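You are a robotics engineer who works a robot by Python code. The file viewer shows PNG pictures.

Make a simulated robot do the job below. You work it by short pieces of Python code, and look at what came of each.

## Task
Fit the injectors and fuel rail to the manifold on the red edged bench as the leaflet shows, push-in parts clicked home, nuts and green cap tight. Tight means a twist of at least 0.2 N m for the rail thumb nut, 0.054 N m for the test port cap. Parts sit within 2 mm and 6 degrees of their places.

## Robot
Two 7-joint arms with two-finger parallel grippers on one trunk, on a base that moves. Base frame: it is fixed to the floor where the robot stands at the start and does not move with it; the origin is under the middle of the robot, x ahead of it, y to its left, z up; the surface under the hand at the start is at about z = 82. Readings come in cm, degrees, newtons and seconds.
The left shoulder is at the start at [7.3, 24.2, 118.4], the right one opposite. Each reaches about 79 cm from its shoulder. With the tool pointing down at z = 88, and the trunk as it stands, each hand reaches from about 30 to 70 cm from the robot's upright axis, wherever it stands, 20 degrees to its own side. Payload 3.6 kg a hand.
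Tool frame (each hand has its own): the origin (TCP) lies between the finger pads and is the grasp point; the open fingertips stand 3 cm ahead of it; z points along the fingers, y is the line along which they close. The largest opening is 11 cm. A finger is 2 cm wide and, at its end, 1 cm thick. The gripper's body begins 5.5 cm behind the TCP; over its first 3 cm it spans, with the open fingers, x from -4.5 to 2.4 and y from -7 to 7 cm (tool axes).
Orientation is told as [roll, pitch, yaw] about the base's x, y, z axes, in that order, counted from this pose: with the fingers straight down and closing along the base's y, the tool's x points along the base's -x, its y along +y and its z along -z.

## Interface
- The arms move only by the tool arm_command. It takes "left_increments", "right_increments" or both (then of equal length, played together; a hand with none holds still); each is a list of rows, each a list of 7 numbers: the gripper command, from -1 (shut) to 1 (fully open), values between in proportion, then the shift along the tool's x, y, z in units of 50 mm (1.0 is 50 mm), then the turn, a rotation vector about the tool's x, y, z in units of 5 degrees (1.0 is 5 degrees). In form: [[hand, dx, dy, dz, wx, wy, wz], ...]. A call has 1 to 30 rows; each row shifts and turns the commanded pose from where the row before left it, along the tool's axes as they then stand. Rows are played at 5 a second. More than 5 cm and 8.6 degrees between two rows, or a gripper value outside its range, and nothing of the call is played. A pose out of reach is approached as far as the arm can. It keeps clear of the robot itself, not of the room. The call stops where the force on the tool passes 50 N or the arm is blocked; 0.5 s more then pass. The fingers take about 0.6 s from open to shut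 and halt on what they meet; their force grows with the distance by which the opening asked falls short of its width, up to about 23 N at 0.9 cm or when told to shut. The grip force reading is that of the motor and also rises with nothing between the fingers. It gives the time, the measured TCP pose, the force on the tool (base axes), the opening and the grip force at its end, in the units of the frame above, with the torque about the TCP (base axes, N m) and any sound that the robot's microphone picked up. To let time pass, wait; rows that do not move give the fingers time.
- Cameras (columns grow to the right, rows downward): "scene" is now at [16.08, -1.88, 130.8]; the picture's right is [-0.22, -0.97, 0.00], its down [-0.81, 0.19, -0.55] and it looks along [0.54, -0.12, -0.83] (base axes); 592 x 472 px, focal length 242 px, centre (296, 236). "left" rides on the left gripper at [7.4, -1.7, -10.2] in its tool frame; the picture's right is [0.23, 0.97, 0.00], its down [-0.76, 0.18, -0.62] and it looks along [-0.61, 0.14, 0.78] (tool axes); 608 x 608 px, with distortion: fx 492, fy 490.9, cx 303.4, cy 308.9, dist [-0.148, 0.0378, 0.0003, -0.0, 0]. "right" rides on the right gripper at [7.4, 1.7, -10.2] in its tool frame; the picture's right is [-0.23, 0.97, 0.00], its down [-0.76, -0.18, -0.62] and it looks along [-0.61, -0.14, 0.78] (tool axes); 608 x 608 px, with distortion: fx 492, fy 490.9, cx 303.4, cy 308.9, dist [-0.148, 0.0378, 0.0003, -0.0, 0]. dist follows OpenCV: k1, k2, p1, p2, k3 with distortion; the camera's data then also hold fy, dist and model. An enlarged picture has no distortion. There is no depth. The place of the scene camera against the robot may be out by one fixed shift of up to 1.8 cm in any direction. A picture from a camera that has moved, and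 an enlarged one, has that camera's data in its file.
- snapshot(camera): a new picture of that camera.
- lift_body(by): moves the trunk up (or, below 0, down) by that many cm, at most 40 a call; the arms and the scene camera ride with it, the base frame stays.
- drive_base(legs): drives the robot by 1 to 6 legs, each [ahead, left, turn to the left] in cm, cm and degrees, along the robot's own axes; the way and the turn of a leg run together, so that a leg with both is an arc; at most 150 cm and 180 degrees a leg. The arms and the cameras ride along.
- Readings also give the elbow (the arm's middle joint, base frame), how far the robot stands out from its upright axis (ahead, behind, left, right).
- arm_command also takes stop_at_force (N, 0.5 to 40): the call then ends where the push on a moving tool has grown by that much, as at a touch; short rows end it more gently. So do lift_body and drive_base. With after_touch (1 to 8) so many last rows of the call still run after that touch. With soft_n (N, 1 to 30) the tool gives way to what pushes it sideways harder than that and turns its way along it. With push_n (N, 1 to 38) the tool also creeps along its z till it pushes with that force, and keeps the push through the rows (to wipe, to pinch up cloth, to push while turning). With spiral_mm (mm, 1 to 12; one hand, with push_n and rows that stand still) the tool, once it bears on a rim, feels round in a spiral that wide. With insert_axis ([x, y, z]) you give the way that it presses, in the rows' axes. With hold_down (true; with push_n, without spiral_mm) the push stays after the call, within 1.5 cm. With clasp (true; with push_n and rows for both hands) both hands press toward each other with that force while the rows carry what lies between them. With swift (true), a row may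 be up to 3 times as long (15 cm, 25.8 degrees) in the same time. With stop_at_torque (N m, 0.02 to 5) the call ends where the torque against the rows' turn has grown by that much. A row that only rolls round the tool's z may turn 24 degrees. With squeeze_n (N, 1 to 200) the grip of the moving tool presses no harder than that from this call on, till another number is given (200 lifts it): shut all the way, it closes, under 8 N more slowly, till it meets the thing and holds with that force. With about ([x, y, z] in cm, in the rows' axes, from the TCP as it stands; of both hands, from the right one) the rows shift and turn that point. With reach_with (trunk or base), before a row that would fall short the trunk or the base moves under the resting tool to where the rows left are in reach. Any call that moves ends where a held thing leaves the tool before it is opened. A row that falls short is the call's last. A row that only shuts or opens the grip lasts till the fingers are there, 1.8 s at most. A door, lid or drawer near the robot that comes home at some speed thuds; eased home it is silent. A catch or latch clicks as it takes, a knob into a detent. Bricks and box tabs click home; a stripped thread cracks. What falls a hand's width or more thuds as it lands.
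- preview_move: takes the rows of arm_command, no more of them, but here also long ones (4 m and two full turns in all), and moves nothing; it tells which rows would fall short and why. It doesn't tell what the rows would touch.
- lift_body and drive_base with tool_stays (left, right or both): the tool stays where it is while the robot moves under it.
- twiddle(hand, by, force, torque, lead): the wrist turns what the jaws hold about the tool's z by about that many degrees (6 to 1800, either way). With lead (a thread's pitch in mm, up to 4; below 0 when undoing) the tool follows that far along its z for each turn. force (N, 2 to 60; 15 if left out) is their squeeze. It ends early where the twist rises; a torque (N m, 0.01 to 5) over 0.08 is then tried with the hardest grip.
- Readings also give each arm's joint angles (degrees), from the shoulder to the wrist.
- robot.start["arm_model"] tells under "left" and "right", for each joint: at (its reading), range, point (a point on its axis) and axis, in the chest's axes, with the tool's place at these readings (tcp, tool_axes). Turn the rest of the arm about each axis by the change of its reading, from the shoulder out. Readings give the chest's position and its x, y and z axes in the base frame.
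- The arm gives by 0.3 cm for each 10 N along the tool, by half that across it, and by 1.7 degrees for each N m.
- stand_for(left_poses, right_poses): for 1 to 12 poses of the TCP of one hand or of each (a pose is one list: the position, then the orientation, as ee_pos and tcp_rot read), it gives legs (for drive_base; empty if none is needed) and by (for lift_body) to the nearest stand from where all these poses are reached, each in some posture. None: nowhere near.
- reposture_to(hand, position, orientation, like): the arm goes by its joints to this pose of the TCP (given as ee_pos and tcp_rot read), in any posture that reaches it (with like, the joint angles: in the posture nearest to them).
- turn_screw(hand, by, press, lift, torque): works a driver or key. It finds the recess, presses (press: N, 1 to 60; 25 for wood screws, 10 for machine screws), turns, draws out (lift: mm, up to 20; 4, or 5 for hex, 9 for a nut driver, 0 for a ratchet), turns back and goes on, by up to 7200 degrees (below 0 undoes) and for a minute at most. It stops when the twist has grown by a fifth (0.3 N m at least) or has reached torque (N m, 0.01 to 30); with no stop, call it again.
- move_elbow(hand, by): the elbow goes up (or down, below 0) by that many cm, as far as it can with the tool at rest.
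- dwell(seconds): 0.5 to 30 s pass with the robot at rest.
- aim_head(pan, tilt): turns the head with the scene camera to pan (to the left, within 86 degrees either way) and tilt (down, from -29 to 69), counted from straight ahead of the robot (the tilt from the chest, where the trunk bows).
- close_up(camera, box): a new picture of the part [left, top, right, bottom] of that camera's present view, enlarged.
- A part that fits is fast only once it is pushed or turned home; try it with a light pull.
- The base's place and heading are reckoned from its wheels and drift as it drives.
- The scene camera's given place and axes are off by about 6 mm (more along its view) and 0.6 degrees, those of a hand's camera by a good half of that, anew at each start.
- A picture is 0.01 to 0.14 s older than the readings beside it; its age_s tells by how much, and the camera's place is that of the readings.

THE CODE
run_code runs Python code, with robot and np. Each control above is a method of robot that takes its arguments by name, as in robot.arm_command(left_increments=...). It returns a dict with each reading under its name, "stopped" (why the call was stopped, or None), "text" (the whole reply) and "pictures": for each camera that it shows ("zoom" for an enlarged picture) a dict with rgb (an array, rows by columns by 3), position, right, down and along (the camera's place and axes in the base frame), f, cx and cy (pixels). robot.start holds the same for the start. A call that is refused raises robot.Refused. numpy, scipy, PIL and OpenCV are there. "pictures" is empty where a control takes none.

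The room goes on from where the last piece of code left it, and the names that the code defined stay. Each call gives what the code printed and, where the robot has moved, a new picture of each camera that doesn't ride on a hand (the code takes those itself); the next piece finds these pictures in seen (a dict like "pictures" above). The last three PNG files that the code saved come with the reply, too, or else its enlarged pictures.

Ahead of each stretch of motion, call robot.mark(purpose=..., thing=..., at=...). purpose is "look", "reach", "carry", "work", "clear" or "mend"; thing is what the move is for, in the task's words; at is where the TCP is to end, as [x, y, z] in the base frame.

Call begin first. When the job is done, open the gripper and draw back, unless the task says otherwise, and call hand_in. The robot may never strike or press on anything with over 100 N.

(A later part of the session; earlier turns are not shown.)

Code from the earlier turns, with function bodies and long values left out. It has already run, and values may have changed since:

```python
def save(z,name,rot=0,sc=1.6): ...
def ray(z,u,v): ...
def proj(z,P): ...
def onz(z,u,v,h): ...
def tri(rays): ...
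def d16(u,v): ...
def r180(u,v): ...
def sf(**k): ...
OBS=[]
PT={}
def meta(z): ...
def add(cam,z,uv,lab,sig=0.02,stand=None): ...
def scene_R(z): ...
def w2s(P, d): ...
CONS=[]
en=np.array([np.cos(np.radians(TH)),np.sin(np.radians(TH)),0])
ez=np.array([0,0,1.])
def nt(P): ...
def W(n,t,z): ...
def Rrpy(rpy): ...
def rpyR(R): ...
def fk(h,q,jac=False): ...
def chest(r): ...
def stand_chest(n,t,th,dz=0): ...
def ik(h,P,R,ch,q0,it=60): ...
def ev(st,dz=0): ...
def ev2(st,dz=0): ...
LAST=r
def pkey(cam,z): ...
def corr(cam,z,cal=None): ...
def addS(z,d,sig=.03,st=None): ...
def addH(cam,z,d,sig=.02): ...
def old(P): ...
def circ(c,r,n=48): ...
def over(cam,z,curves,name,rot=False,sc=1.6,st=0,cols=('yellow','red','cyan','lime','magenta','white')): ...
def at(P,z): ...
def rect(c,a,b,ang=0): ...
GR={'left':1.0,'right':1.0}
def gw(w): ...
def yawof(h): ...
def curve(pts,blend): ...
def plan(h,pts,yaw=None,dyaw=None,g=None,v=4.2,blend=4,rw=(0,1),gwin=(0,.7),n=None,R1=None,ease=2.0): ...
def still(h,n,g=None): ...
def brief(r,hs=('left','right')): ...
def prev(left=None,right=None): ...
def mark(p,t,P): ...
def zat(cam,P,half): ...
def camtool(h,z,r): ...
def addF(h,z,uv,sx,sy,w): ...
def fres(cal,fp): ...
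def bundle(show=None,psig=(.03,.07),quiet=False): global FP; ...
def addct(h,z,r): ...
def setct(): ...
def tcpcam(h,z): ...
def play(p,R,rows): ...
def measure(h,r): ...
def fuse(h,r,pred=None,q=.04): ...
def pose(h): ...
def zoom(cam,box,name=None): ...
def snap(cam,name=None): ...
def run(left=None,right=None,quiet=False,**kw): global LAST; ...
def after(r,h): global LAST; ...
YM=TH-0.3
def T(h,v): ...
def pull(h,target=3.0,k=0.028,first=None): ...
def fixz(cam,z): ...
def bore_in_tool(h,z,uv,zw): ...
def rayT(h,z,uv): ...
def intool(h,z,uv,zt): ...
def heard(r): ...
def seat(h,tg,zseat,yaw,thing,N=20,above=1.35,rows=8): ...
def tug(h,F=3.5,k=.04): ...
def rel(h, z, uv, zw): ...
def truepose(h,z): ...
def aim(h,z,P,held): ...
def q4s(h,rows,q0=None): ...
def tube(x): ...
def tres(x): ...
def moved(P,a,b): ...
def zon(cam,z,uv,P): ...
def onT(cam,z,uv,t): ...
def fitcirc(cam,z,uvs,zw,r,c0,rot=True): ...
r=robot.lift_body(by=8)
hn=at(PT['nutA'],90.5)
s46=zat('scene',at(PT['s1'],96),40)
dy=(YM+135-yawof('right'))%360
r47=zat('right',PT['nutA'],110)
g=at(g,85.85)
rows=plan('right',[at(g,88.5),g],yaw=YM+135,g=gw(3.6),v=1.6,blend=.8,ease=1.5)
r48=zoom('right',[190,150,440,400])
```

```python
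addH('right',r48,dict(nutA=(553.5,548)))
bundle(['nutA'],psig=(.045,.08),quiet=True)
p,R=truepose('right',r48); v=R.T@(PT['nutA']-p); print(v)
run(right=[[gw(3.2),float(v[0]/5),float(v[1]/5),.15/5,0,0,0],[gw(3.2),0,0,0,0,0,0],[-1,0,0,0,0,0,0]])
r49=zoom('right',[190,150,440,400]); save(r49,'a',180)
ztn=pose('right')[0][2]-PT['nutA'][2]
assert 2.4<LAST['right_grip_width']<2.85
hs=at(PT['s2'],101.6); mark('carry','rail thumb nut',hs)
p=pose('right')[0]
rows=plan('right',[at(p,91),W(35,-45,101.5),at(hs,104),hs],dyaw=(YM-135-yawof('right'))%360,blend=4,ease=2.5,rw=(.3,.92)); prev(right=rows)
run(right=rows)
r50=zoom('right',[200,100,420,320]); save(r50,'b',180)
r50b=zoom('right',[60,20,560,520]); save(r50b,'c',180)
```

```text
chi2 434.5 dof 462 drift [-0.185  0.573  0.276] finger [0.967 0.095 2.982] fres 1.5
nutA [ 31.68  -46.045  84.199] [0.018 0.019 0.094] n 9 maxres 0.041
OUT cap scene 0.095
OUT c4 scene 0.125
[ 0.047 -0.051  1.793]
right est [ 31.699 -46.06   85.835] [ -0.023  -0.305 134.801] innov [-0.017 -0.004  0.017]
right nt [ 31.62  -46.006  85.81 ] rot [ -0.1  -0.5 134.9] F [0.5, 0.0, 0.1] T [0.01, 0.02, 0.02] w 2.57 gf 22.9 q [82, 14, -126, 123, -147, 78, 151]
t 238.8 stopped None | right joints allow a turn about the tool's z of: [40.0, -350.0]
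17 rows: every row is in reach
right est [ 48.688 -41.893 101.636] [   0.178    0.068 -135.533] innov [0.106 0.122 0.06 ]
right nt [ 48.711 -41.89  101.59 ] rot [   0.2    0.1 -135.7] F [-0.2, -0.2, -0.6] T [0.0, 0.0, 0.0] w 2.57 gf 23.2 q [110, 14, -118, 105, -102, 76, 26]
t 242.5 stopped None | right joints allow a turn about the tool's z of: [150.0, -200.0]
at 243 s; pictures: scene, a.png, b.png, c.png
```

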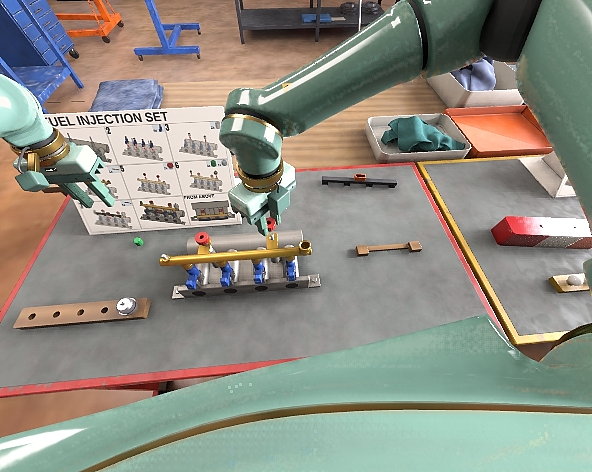

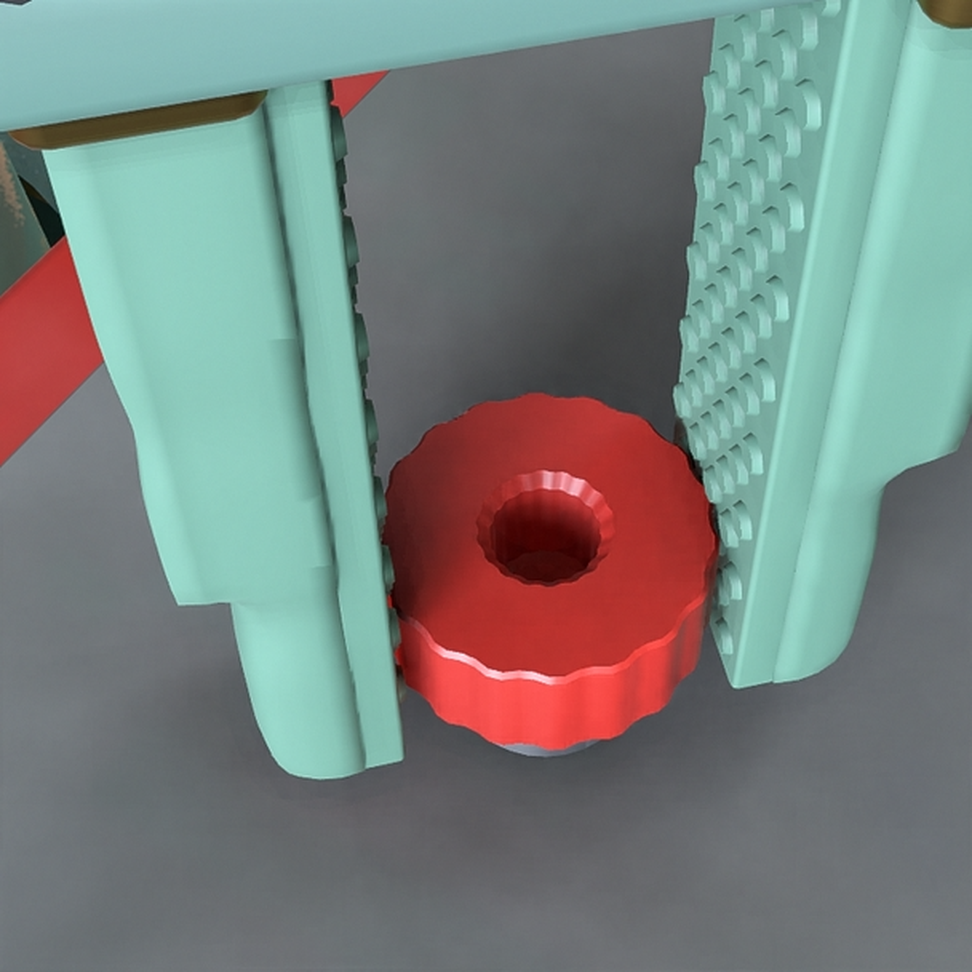

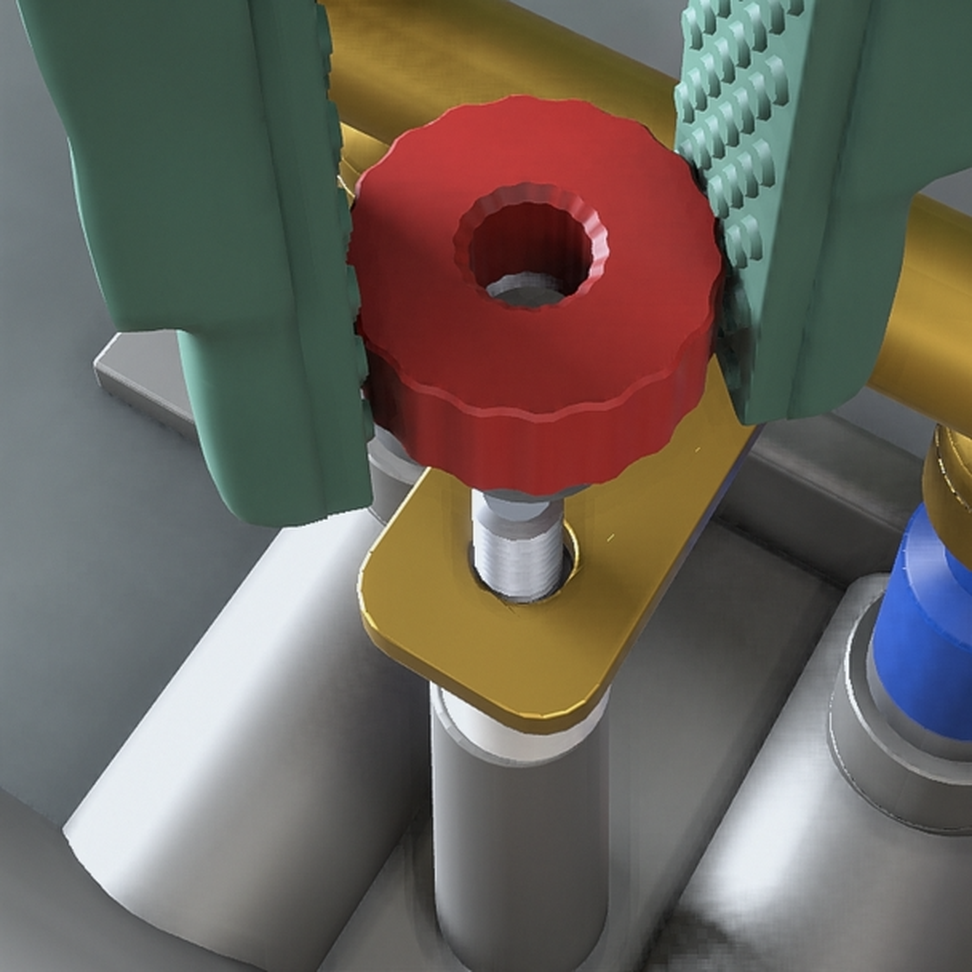

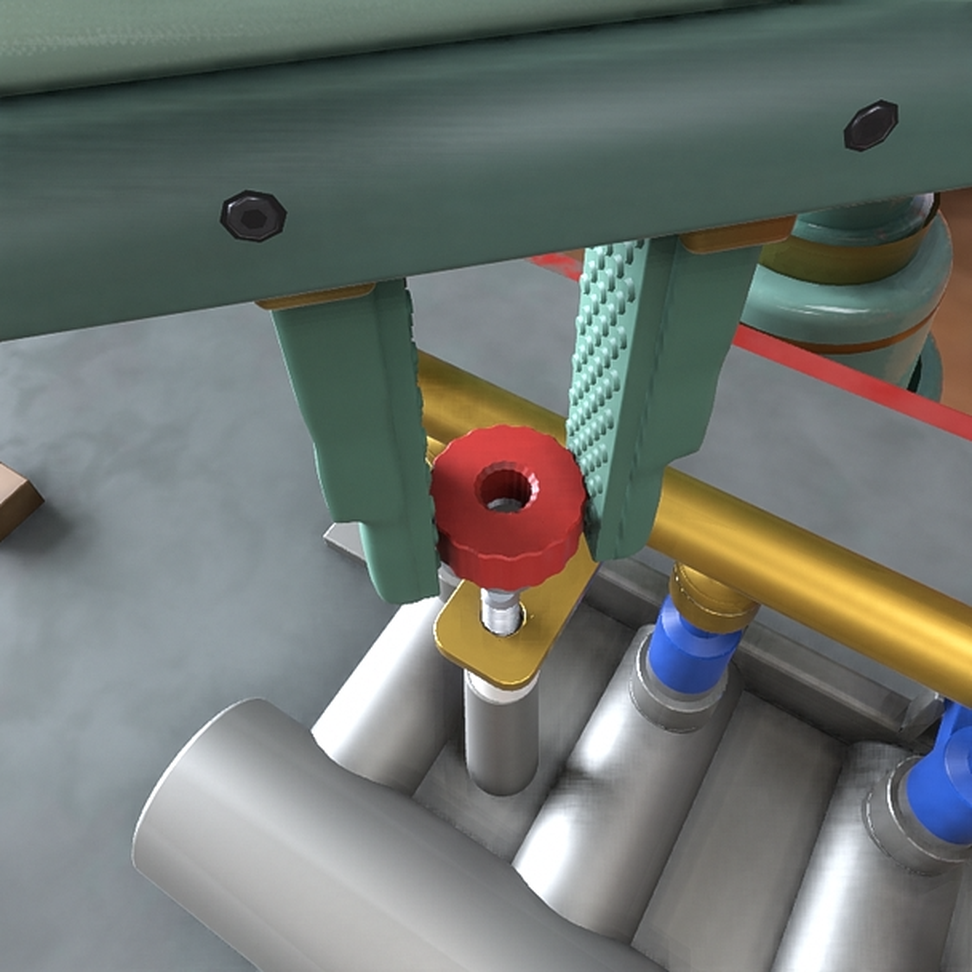

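```python
held=intool('right',r50,(531,246),ztn); st=intool('right',r50,(517,490),pose('right')[0][2]-PT['s2'][2]); print(held,st)
c50,f=fitcirc('right',r50,[(520,768),(450,735),(592,732)],91.92,.87,PT['s2']); print(nt(c50),f, nt(T('right',st)))
d=st-held; d[2]=0; tg=T('right',d)
mark('carry','rail thumb nut',at(tg,99.1))
run(right=plan('right',[at(tg,100.25)],yaw=YM-135,v=.7,ease=1))
r51=zoom('right',[200,100,420,320]); over('right',r51,[circ(at(PT['s2'],91.92),.87),circ(T('right',[held[0],held[1],pose('right')[0][2]-91.92]),.87)],'a',True)
```

```text
[-0.041 -0.011  1.636] [-0.179  0.052  5.579]
[ 48.63  -42.027  91.92 ] [-0.005  0.004  0.004] [ 48.614 -42.063  96.057]
right est [ 48.58  -42.002 100.281] [   0.21     0.04  -135.243] innov [-0.1    0.031  0.051]
right nt [ 48.47  -41.957 100.33 ] rot [   0.3    0.  -135.1] F [0.8, -0.4, -0.4] T [-0.04, -0.02, 0.01] w 2.57 gf 22.9 q [109, 14, -118, 105, -104, 74, 27]
t 243.6 stopped None | right joints allow a turn about the tool's z of: [150.0, -200.0]
at 244 s; pictures: scene, a.png
```

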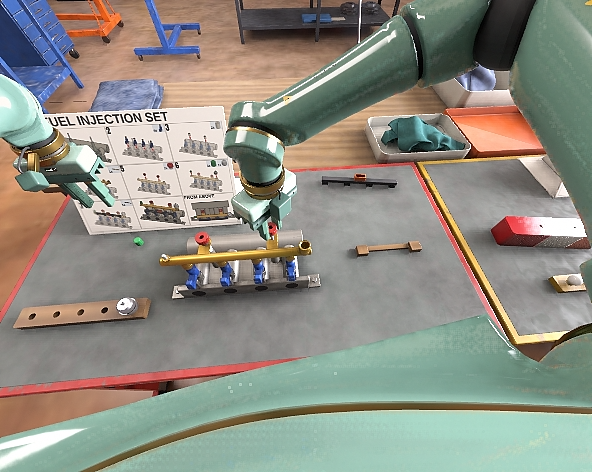

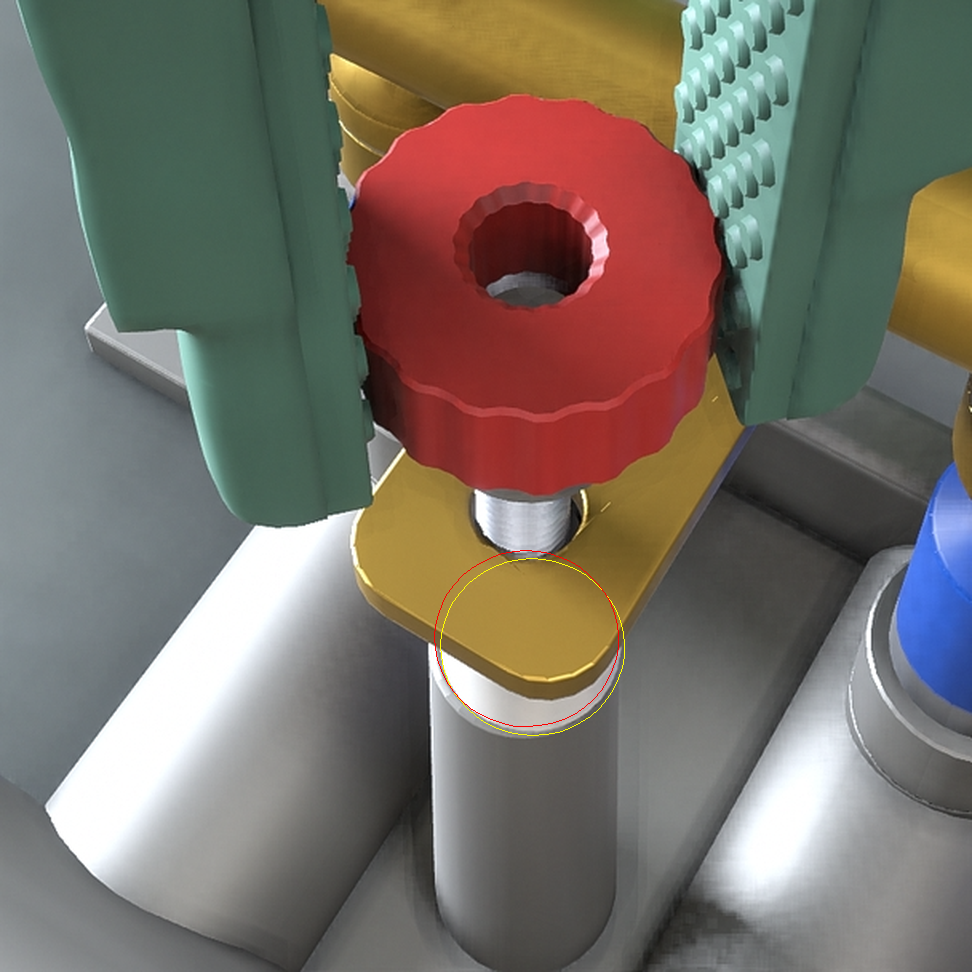

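```python
rows=[[-1,.06/5,.005/5,.1/5,0,0,0]]+[[-1,0,0,.18/5,0,0,0]]*9
r=run(right=rows,stop_at_force=6)
r52=zoom('right',[200,100,420,320]); over('right',r52,[circ(T('right',[held[0],held[1],pose('right')[0][2]-91.92]),.9)],'a',True)
```

```text
right est [ 48.561 -42.001  99.064] [   0.139   -0.224 -135.232] innov None
right nt [ 48.525 -41.898  99.08 ] rot [   0.2   -0.2 -135.3] F [1.3, -0.4, -0.5] T [-0.08, -0.04, -0.01] w 2.57 gf 22.5 q [107, 14, -119, 104, -104, 74, 27]
t 245.7 stopped stopped in row 8 (right hand): the force on the tool changed by as much as was asked; the commanded pose now lies on the row's line, as far along as the tool got | right joints allow a turn about the tool's z of: [180.0, -200.0] / stopped in row 8 (right hand): the force on the tool changed by as much as was asked; the commanded pose now lies on the row's line, as far along as the tool got
at 246 s; pictures: scene, a.png
```

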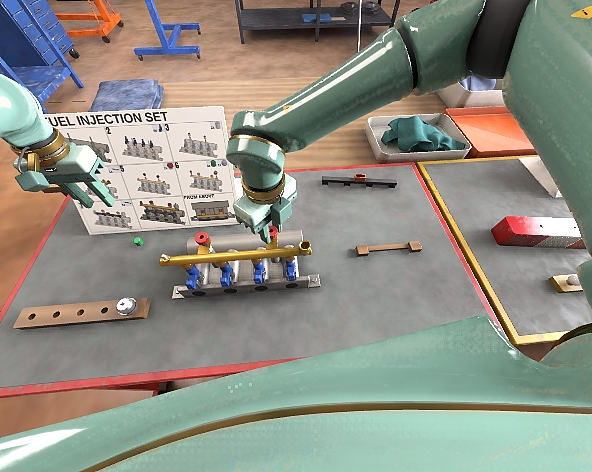

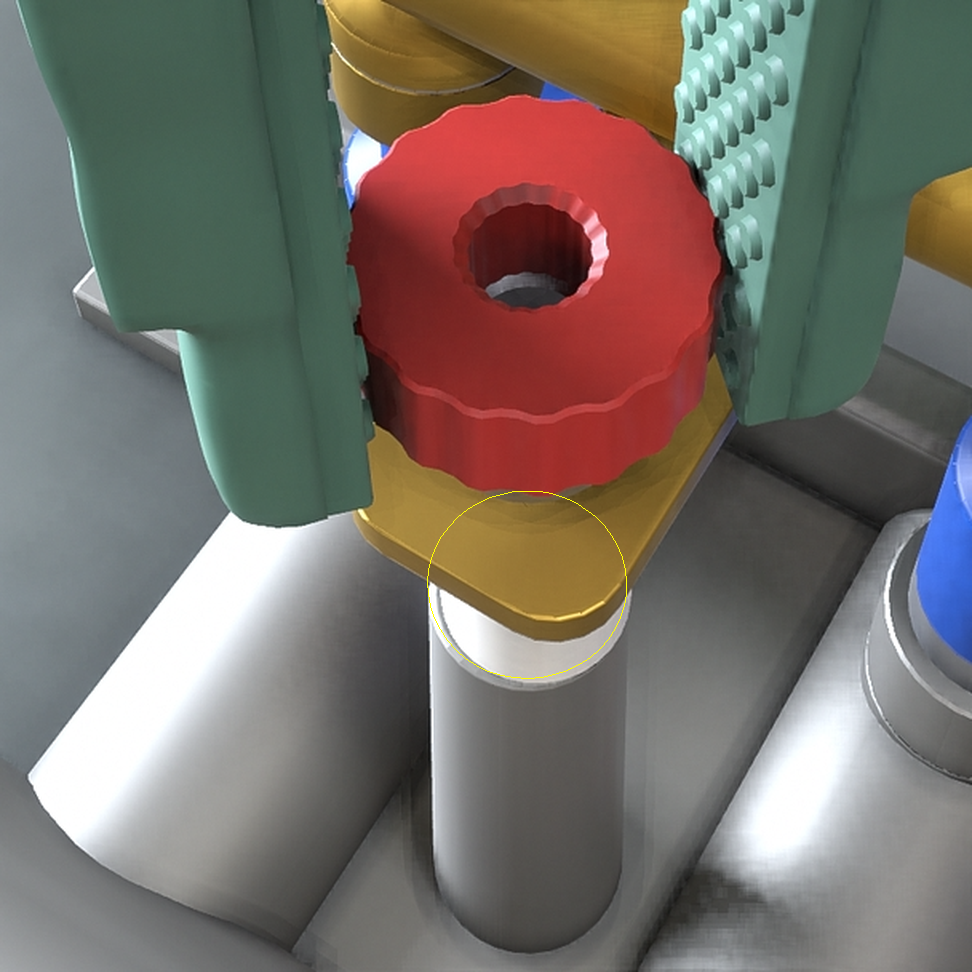

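```python
mark('work','rail thumb nut',at(PT['s2'],98.65))
for k in range(2):
    r=robot.twiddle(hand='right',by=1800,force=15,torque=0.28,lead=1.0); after(r,'right')
    GR['right']=gw(r['right_grip_width'])
    if r['stopped'] or 'heard' in r['text']: break
r53=zoom('right',[160,100,460,400]); save(r53,'a',180)
s53=zat('scene',at(PT['s2'],96),40); save(s53,'b')
```

```text
right est [ 48.574 -42.066  98.733] [-0.447  0.607 64.537]
right nt [ 48.656 -42.082  98.73 ] rot [-0.4  0.6 64.6] F [0.2, -0.1, -0.9] T [0.02, 0.03, 0.0] w 4.09 gf 0.1 q [79, 20, -86, 104, -142, 113, 169]
t 311.9 stopped None | fingers rolled: 1240.0 / strokes: 8
right est [ 48.664 -42.093  98.609] [  0.407   0.71  148.431]
right nt [ 48.649 -42.07   98.71 ] rot [  0.4   0.7 148.4] F [0.3, 1.0, -0.9] T [0.04, -0.02, 0.03] w 4.1 gf 0.0 q [89, 19, -99, 104, -128, 98, 94]
t 367.4 stopped the twist at the wrist rose to the torque asked for | fingers rolled: 416.0 / strokes: 7 / stopped: the twist at the wrist rose to the torque asked for
at 367 s; pictures: scene, a.png, b.png
```

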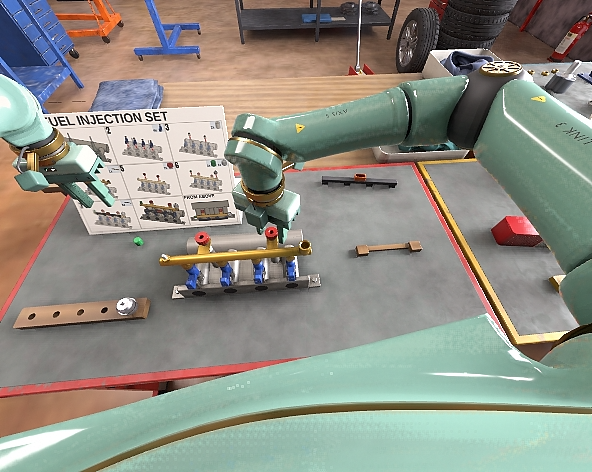

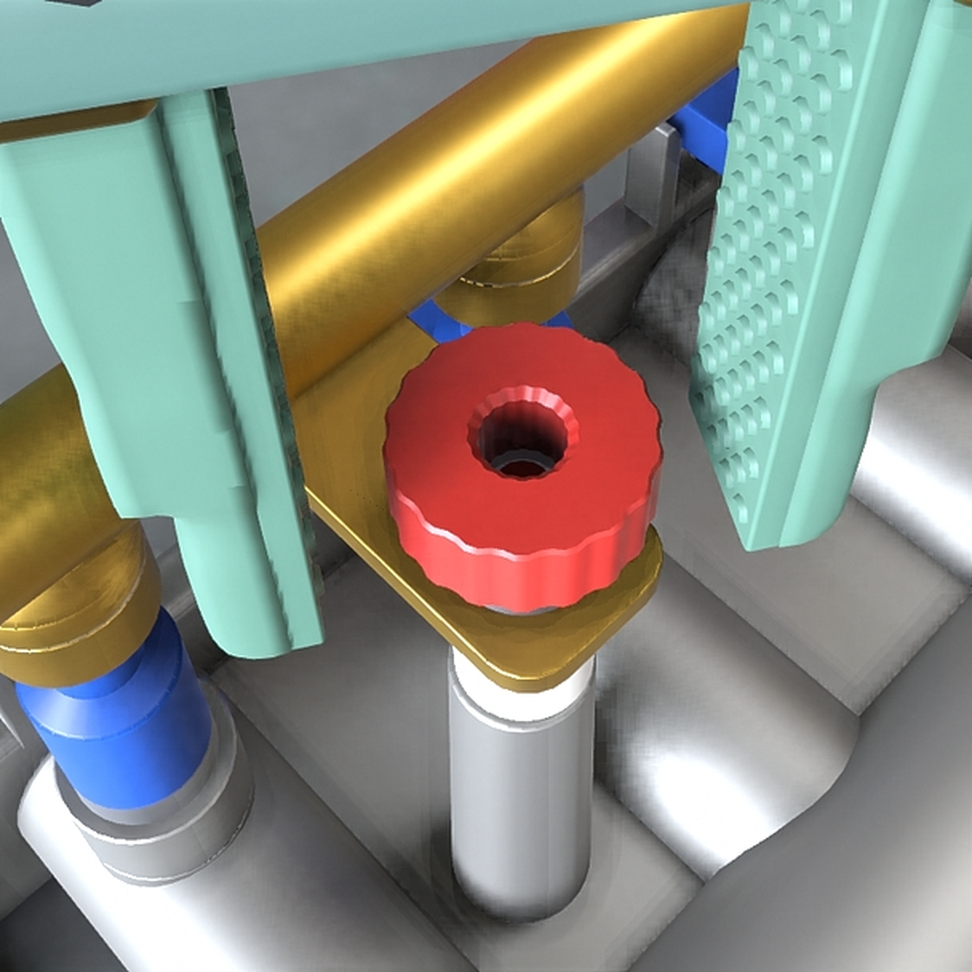

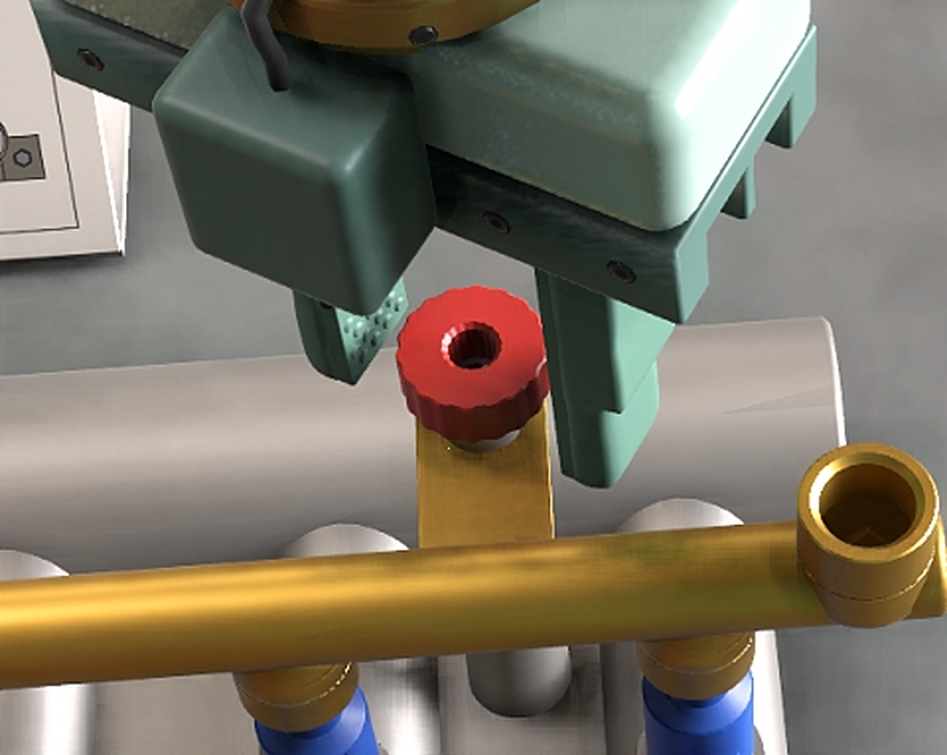

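```python
addS(s53,dict(cup3=(867,502)));OBS.pop()
print('nut top',zon('scene',s53,d16(471,345),PT['s2']))
fuse('left',LAST)
g=at(PT['cap'],85.3)
dy=(YM+170-yawof('right'))%360
wr=[at(pose('right')[0],104),W(64,-68,104)]
rr=plan('right',wr,dyaw=dy,g=gw(5.0),blend=4,rw=(.2,1),gwin=(.4,1))
rl=plan('left',[at(g,90),g],yaw=YM,g=gw(3.2),v=2.6,blend=1,n=len(rr)); prev(rl,rr)
mark('reach','test port cap',g)
run(rl,rr)
l54=zoom('left',[190,150,440,400]); save(l54,'a',180)
s54=zoom('scene',[150,200,330,320]); save(s54,'b')
```

```text
nut top (np.float64(97.057), 0.015)
11 rows: every row is in reach
left est [58.617 -5.155 85.187] [ 0.028  0.068 -0.247] innov [ 0.025 -0.111 -0.172]
right est [ 63.999 -67.937 104.093] [  -0.141   -0.141 -190.495] innov [-0.024  0.093  0.142]
left nt [58.642 -5.332 85.12 ] rot [ 0.1  0.2 -0.3] F [-0.2, 0.2, 0.2] T [0.0, -0.03, 0.01] w 3.24 gf 0.0 q [67, 35, -81, 58, 99, -86, 41]
right nt [ 64.059 -67.851 104.22 ] rot [  -0.2   -0.2 -190.6] F [0.0, -0.2, 0.0] T [0.02, 0.02, 0.02] w 5.0 gf 0.2 q [101, 49, -104, 85, -115, 97, 24]
t 370.5 stopped None | left joints allow a turn about the tool's z of: [210.0, -130.0] / right joints allow a turn about the tool's z of: [170.0, -200.0]
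at 371 s; pictures: scene, a.png, b.png
```

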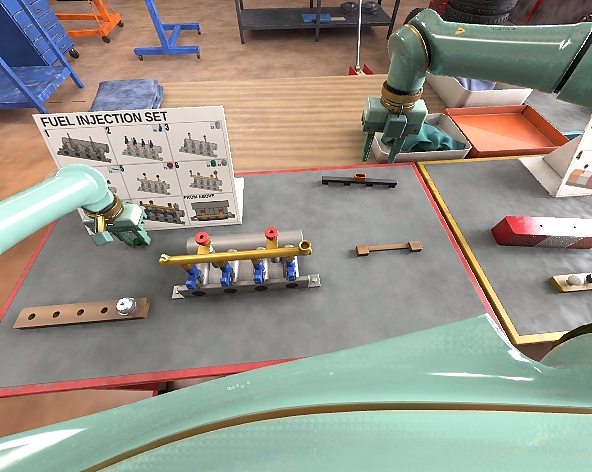

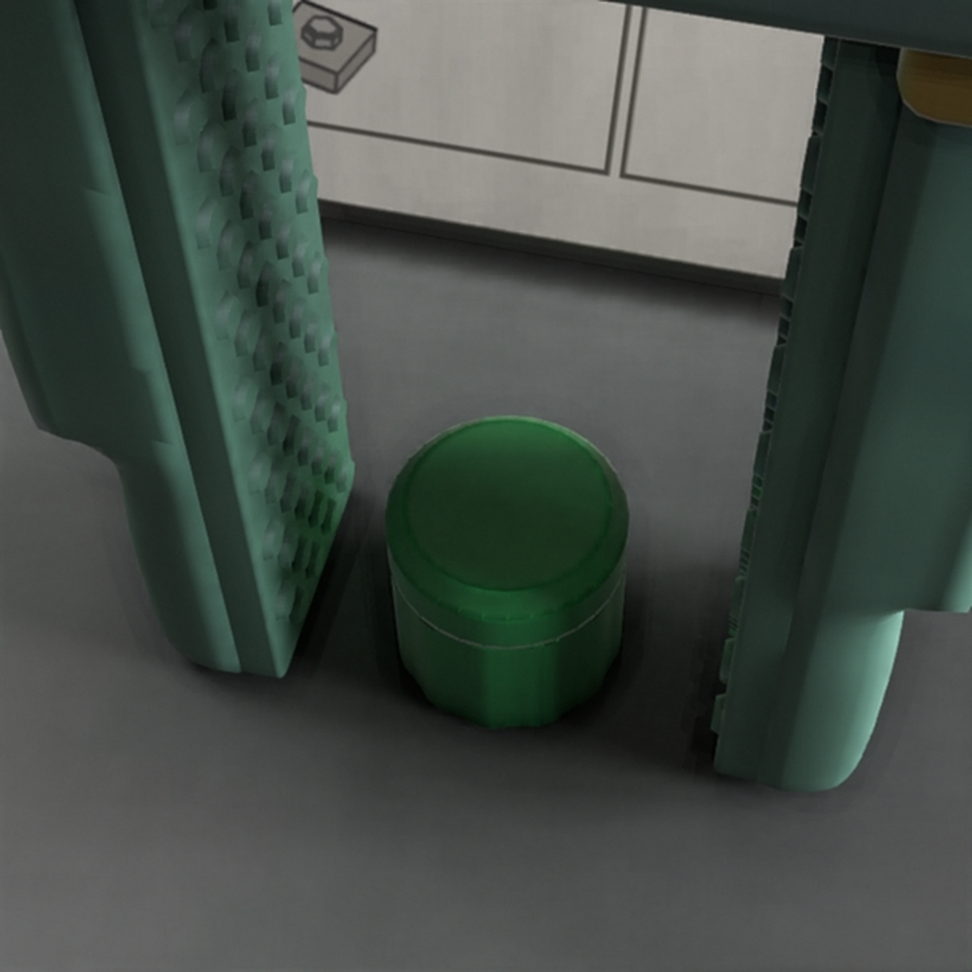

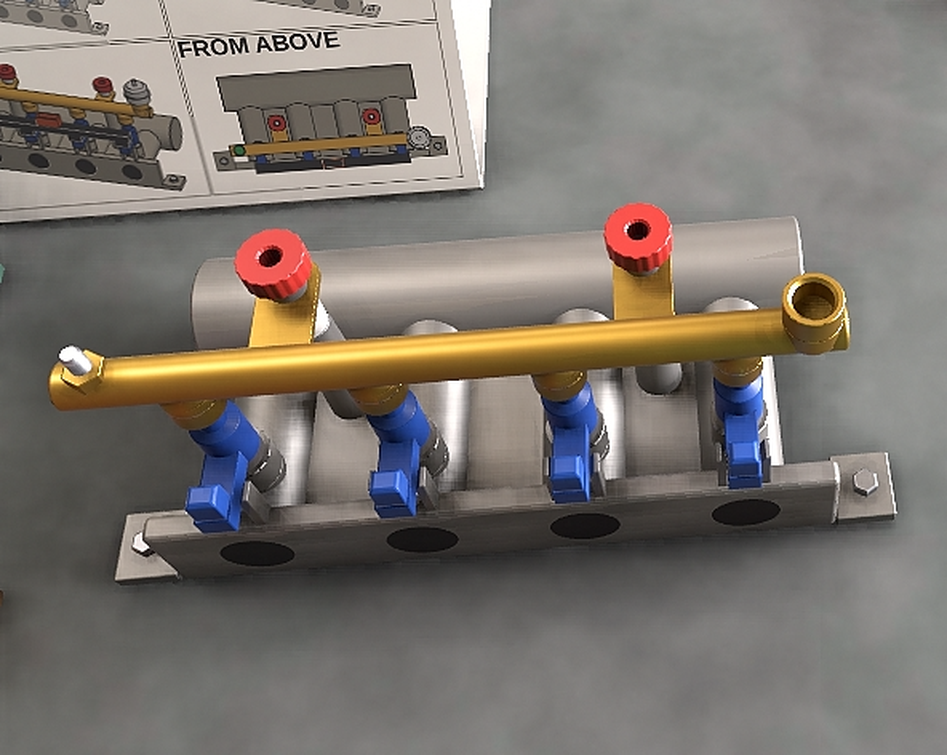

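```python
addH('left',l54,dict(cap=(509.5,503),Lc1=(616,175)))
bundle(['cap'],psig=(.045,.08),quiet=True)
p,R=truepose('left',l54); v=R.T@(PT['cap']-p); print(v,nt(p))
over('left',l54,[circ(PT['cap'],.79),circ(at(PT['cap'],81.85),.92),circ(PT['cap']-.17*ez,.94)],'a',True)
```

```text
chi2 437.0 dof 466 drift [-0.185  0.572  0.276] finger [0.967 0.096 2.982] fres 1.5
cap [58.622 -5.072 83.749] [0.027 0.025 0.098] n 7 maxres 0.102
OUT cap scene 0.102
OUT c4 scene 0.125
[-0.013  0.096  1.443] [58.611 -5.169 85.192]
at 371 s; pictures: a.png
```

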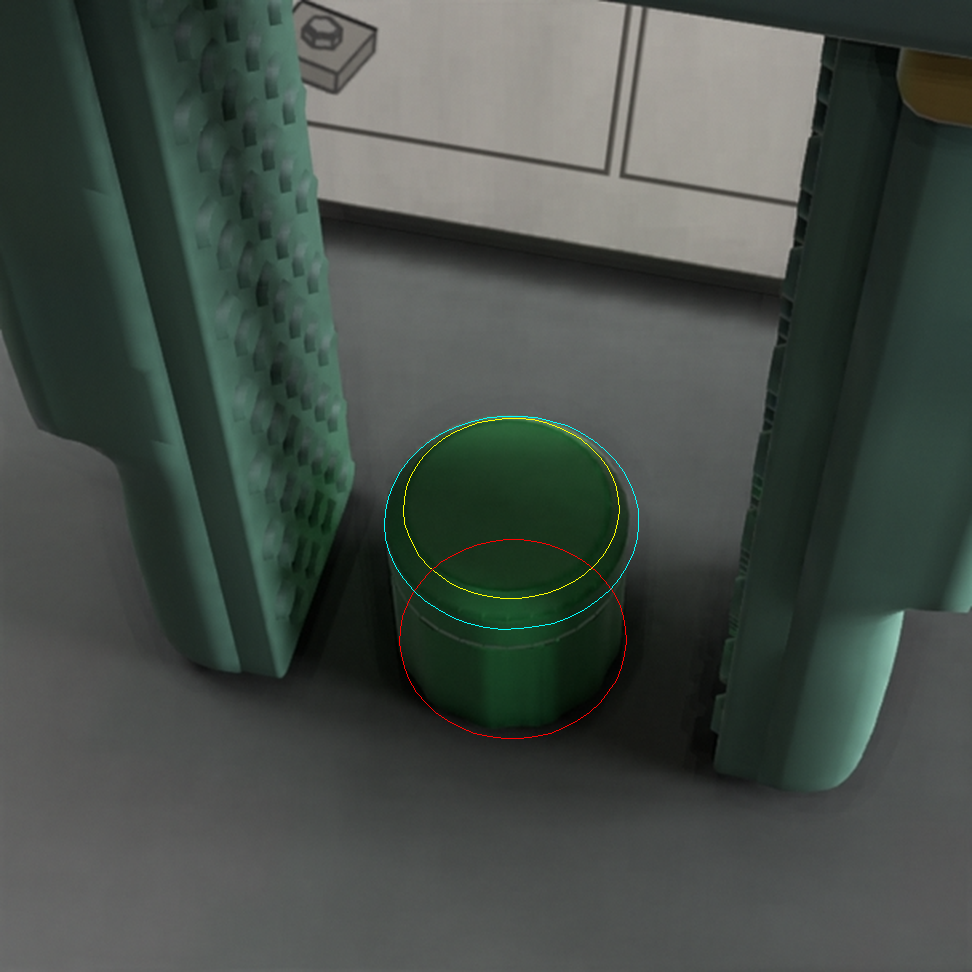

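```python
run([[gw(2.6),float(v[0]/5),float(v[1]/5),-.08/5,0,0,0],[-1,0,0,0,0,0,0]])
l55=zoom('left',[190,150,440,400]); save(l55,'a',180)
ztc=pose('left')[0][2]-PT['cap'][2]
assert 1.55<LAST['left_grip_width']<2.0
hs=at(PT['tp2'],102.8); mark('carry','test port cap',hs)
p=pose('left')[0]
rows=plan('left',[at(p,94)-1*en,W(48,-16,104.3),at(hs,104.3),hs],yaw=YM,blend=5,ease=2.5); prev(rows)
run(rows)
l56=zoom('left',[200,100,420,320]); save(l56,'b',180)
l56b=zoom('left',[60,20,560,520]); save(l56b,'c',180)
```

```text
left est [58.615 -5.032 85.279] [ 0.044  0.105 -0.243] innov [-0.034  0.038  0.02 ]
left nt [58.536 -5.081 85.23 ] rot [ 0.1  0.2 -0.3] F [-0.1, 0.3, -0.6] T [0.04, 0.01, 0.01] w 1.71 gf 23.1 q [68, 35, -81, 58, 99, -86, 41]
t 371.2 stopped None | left joints allow a turn about the tool's z of: [210.0, -130.0]
11 rows: every row is in reach
left est [ 44.774 -20.891 102.841] [ 0.058  0.119 -0.266] innov [0.055 0.04  0.068]
left nt [ 44.837 -20.921 102.89 ] rot [ 0.2  0.2 -0.3] F [0.8, -0.2, 0.5] T [0.0, 0.02, -0.01] w 1.71 gf 22.9 q [89, 45, -91, 119, 118, -106, 100]
t 373.7 stopped None | left joints allow a turn about the tool's z of: [300.0, -80.0]
at 374 s; pictures: scene, a.png, b.png, c.png
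```

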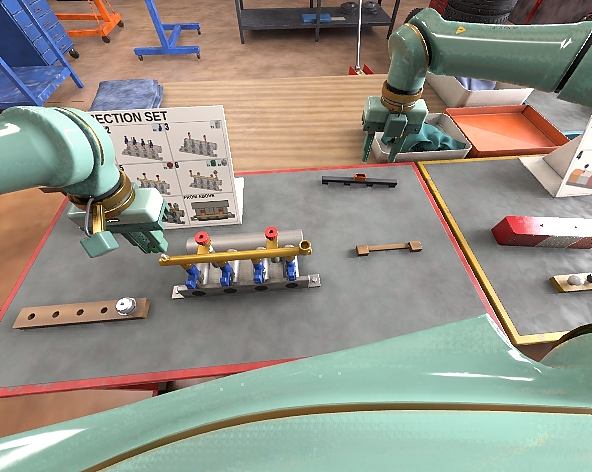

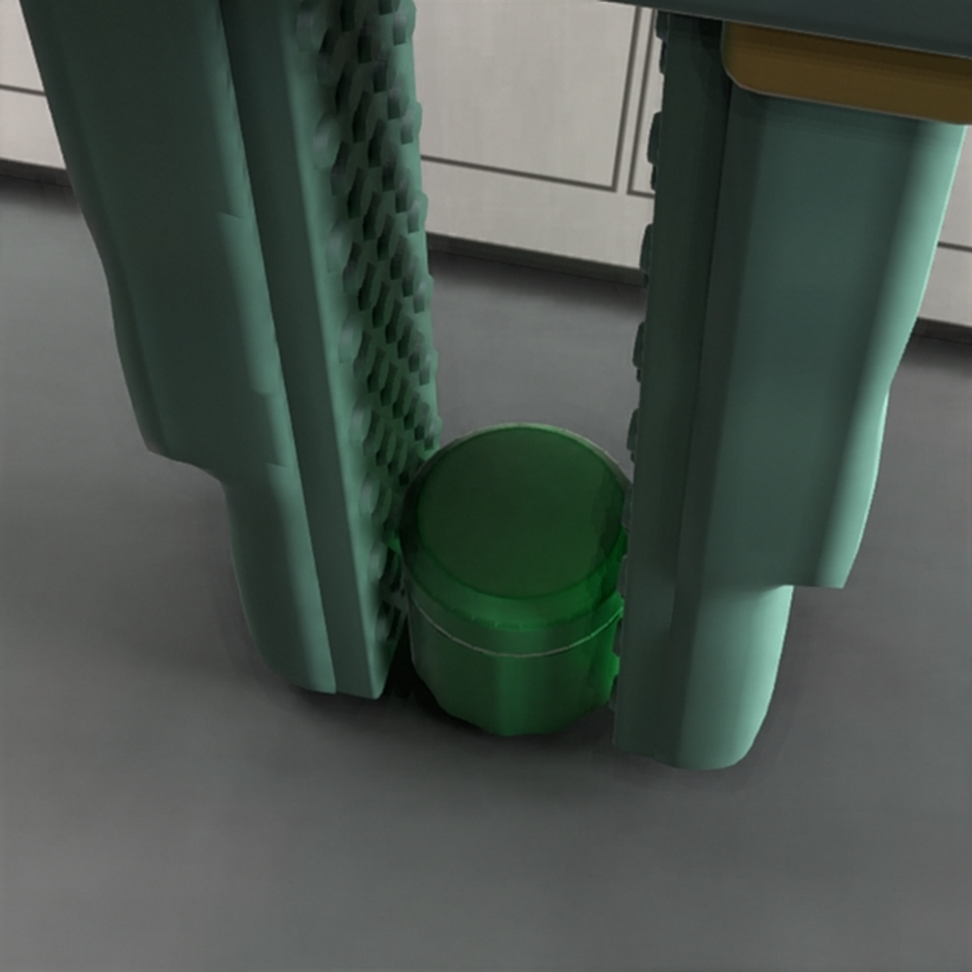

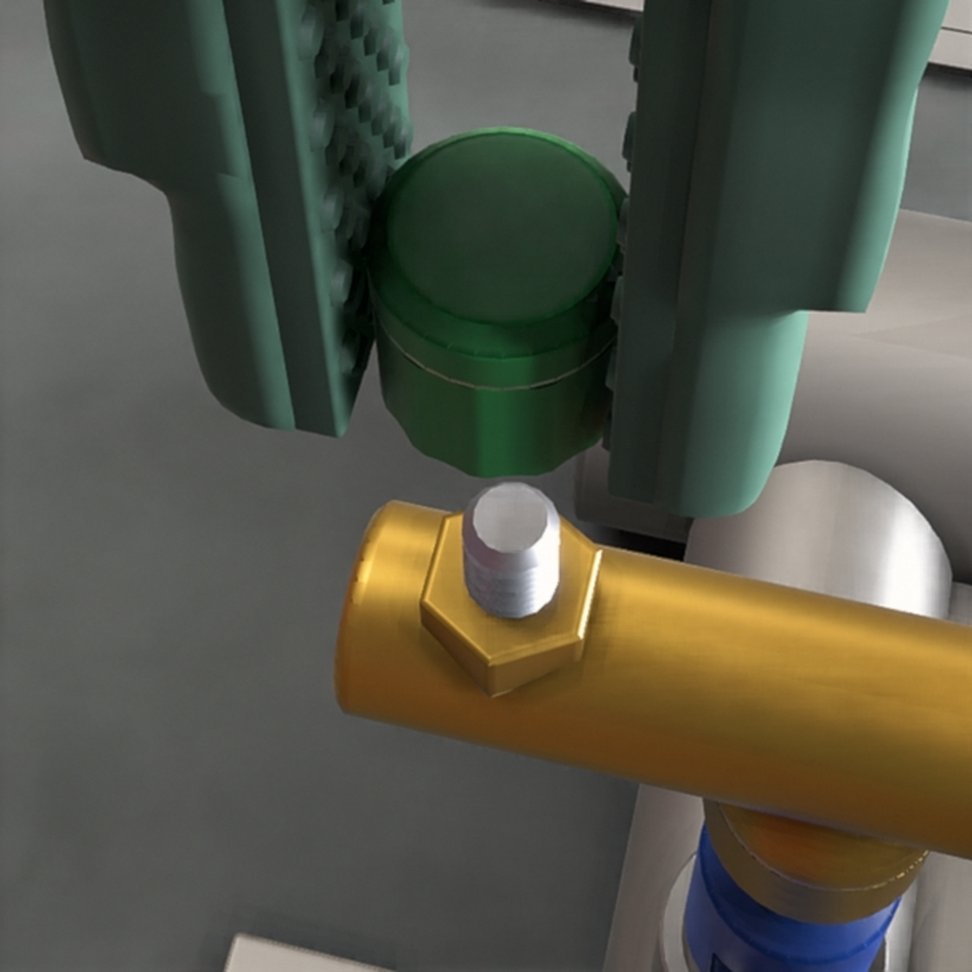

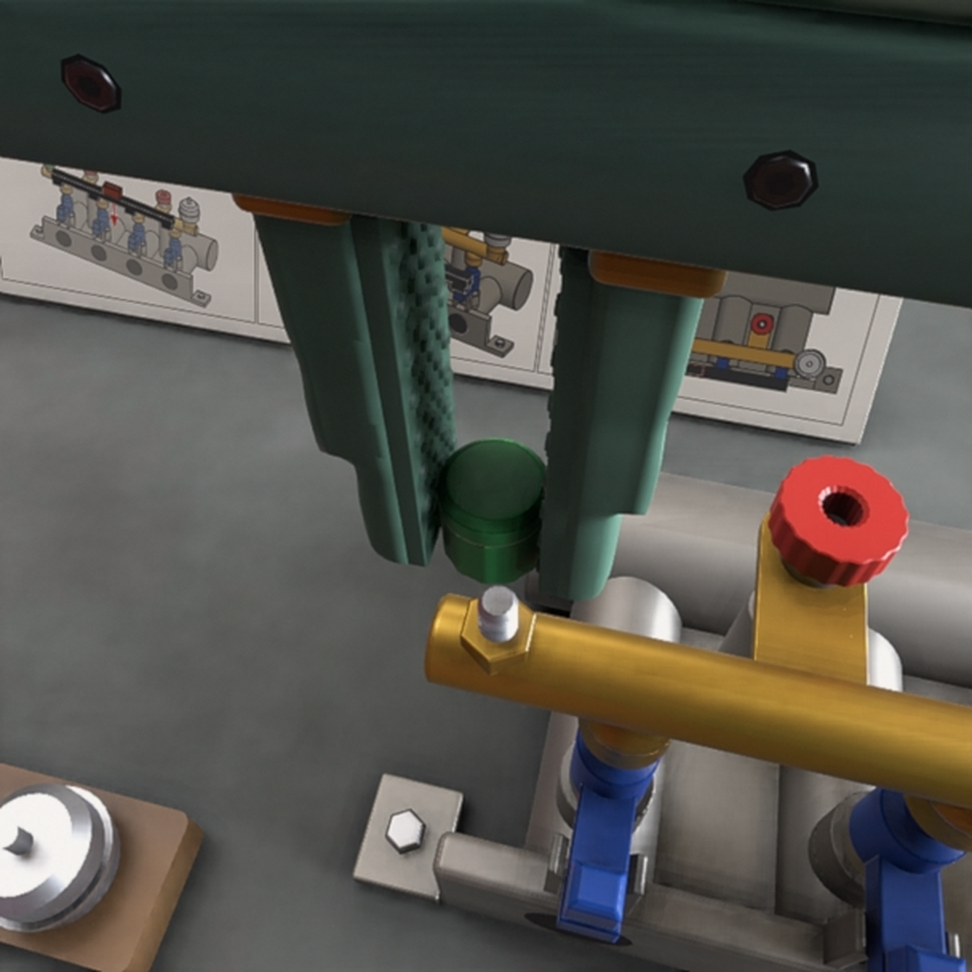

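```python
addH('left',l56b,dict(bolt1=(405,831),k1=(594,891),Lnut2=(762,324),n1=(842,506)),.03)
addH('left',l56,dict(tp3=(511,518)))
addS(s46,dict(n1=(458,344),tp3=(15,561)))
PT['n1']=at(PT['s1'],97.1); PT['tp3']=PT['tp2'].copy()
CONS.append(lambda P:[(P['tp3']-P['tp2'])[2]/.05]+list((P['n1']-P['s1'])[:2]/.03))
bundle(['tp3','tp2','n1'],psig=(.045,.08),quiet=True)
held=intool('left',l56,(502,228),ztc); print(ztc,held)
tg=aim('left',l56,PT['tp3'],held)
mark('carry','test port cap',at(tg,100.2))
run(plan('left',[at(tg,101.2)],yaw=YM,v=.7,ease=1))
l57=zoom('left',[200,100,420,320]); 
def hexa(c,r,a0): a=np.radians(a0+np.arange(7)*60); return np.array(c)+np.c_[r*np.cos(a),r*np.sin(a),0*a]
save(l57,'a',180)
```

```text
chi2 461.0 dof 477 drift [-0.188  0.582  0.287] finger [0.968 0.096 2.981] fres 1.5
n1 [ 48.694 -27.548  97.006] [0.029 0.023 0.103] n 2 maxres 0.029
tp2 [ 44.721 -20.897  97.428] [0.026 0.028 0.097] n 3 maxres 0.055
tp3 [ 44.734 -20.935  97.437] [0.035 0.033 0.106] n 2 maxres 0.024
OUT cap scene 0.101
OUT c4 scene 0.124
1.5304700469776122 [-0.024  0.032  1.53 ]
target in tool [ 0.105 -0.061  5.461] held [-0.024  0.032  1.53 ] truepose [ 44.849 -20.886 102.898]
left est [ 44.637 -21.023 101.177] [-0.008 -0.243 -0.26 ] innov [ 0.003 -0.067 -0.038]
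left nt [ 44.632 -21.007 101.19 ] rot [ 0.  -0.4 -0.2] F [-0.6, 0.8, 0.1] T [0.0, -0.01, 0.0] w 1.71 gf 23.2 q [86, 45, -91, 120, 114, -105, 100]
t 374.8 stopped None | left joints allow a turn about the tool's z of: [300.0, -80.0]
at 375 s; pictures: scene, a.png
```

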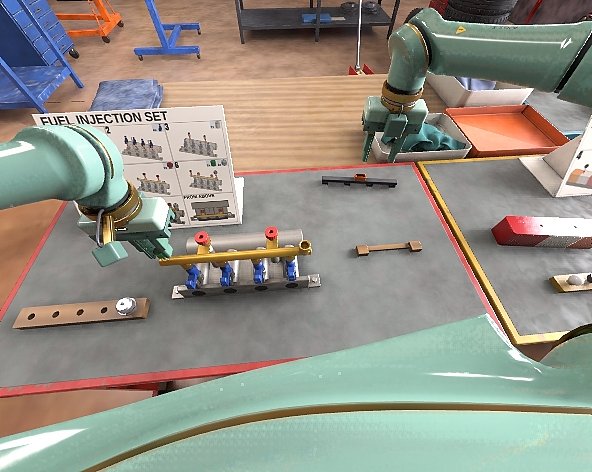

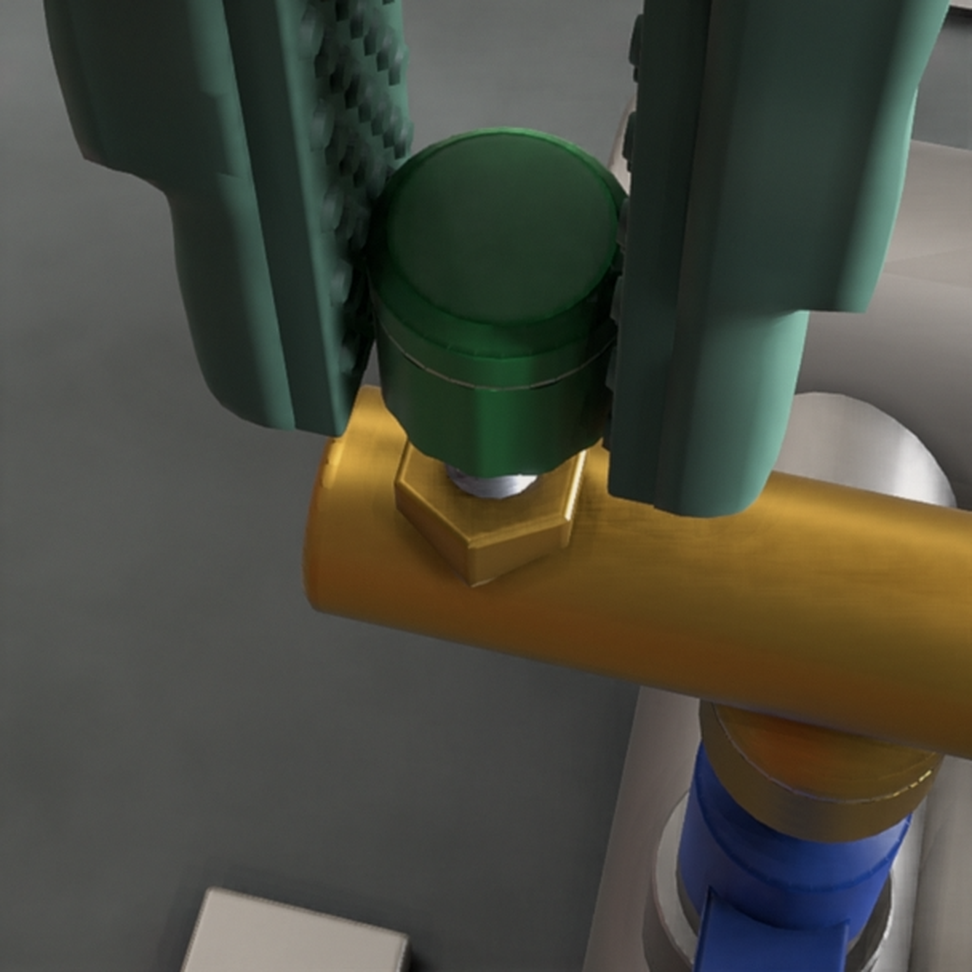

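```python
z56=truepose('left',l56)[0][2]; z57=pose('left')[0][2]
zh=zon('left',l56,r180(511,573),PT['tp3']); print('hex top',zh); zh=96.5
a=np.array([intool('left',l56,u,z56-zh) for u in[(491,662),(423,602),(583,639)]]); b=np.array([intool('left',l57,u,z57-zh) for u in[(472,542),(397,481),(569,518)]])
port=intool('left',l56,(511,518),z56-PT['tp3'][2])+(b-a).mean(0); print(b-a,port,held)
d=port-held
rows=[[-1,float(d[0]/5),float(d[1]/5),.08/5,0,0,0]]+[[-1,0,0,.16/5,0,0,0]]*10
r=run(rows,stop_at_force=5)
l58=zoom('left',[200,100,420,320]); save(l58,'a',180)
```

```text
hex top (np.float64(96.382), 0.002)
[[-0.197  0.182 -1.72 ]
 [-0.184  0.196 -1.72 ]
 [-0.195  0.197 -1.72 ]] [-0.077  0.129  3.74 ] [-0.024  0.032  1.53 ]
left est [ 44.676 -20.92  100.529] [-0.016 -0.432 -0.261] innov None
left nt [ 44.726 -20.916 100.56 ] rot [ 0.  -0.5 -0.3] F [0.7, -0.9, -0.7] T [-0.02, -0.03, -0.02] w 1.71 gf 23.4 q [86, 45, -91, 119, 112, -104, 99]
t 376.8 stopped stopped in row 7 (left hand): the force on the tool changed by as much as was asked; the commanded pose now lies on the row's line, as far along as the tool got | left joints allow a turn about the tool's z of: [300.0, -80.0] / stopped in row 7 (left hand): the force on the tool changed by as much as was asked; the commanded pose now lies on the row's line, as far along as the tool got
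at 377 s; pictures: scene, a.png
```

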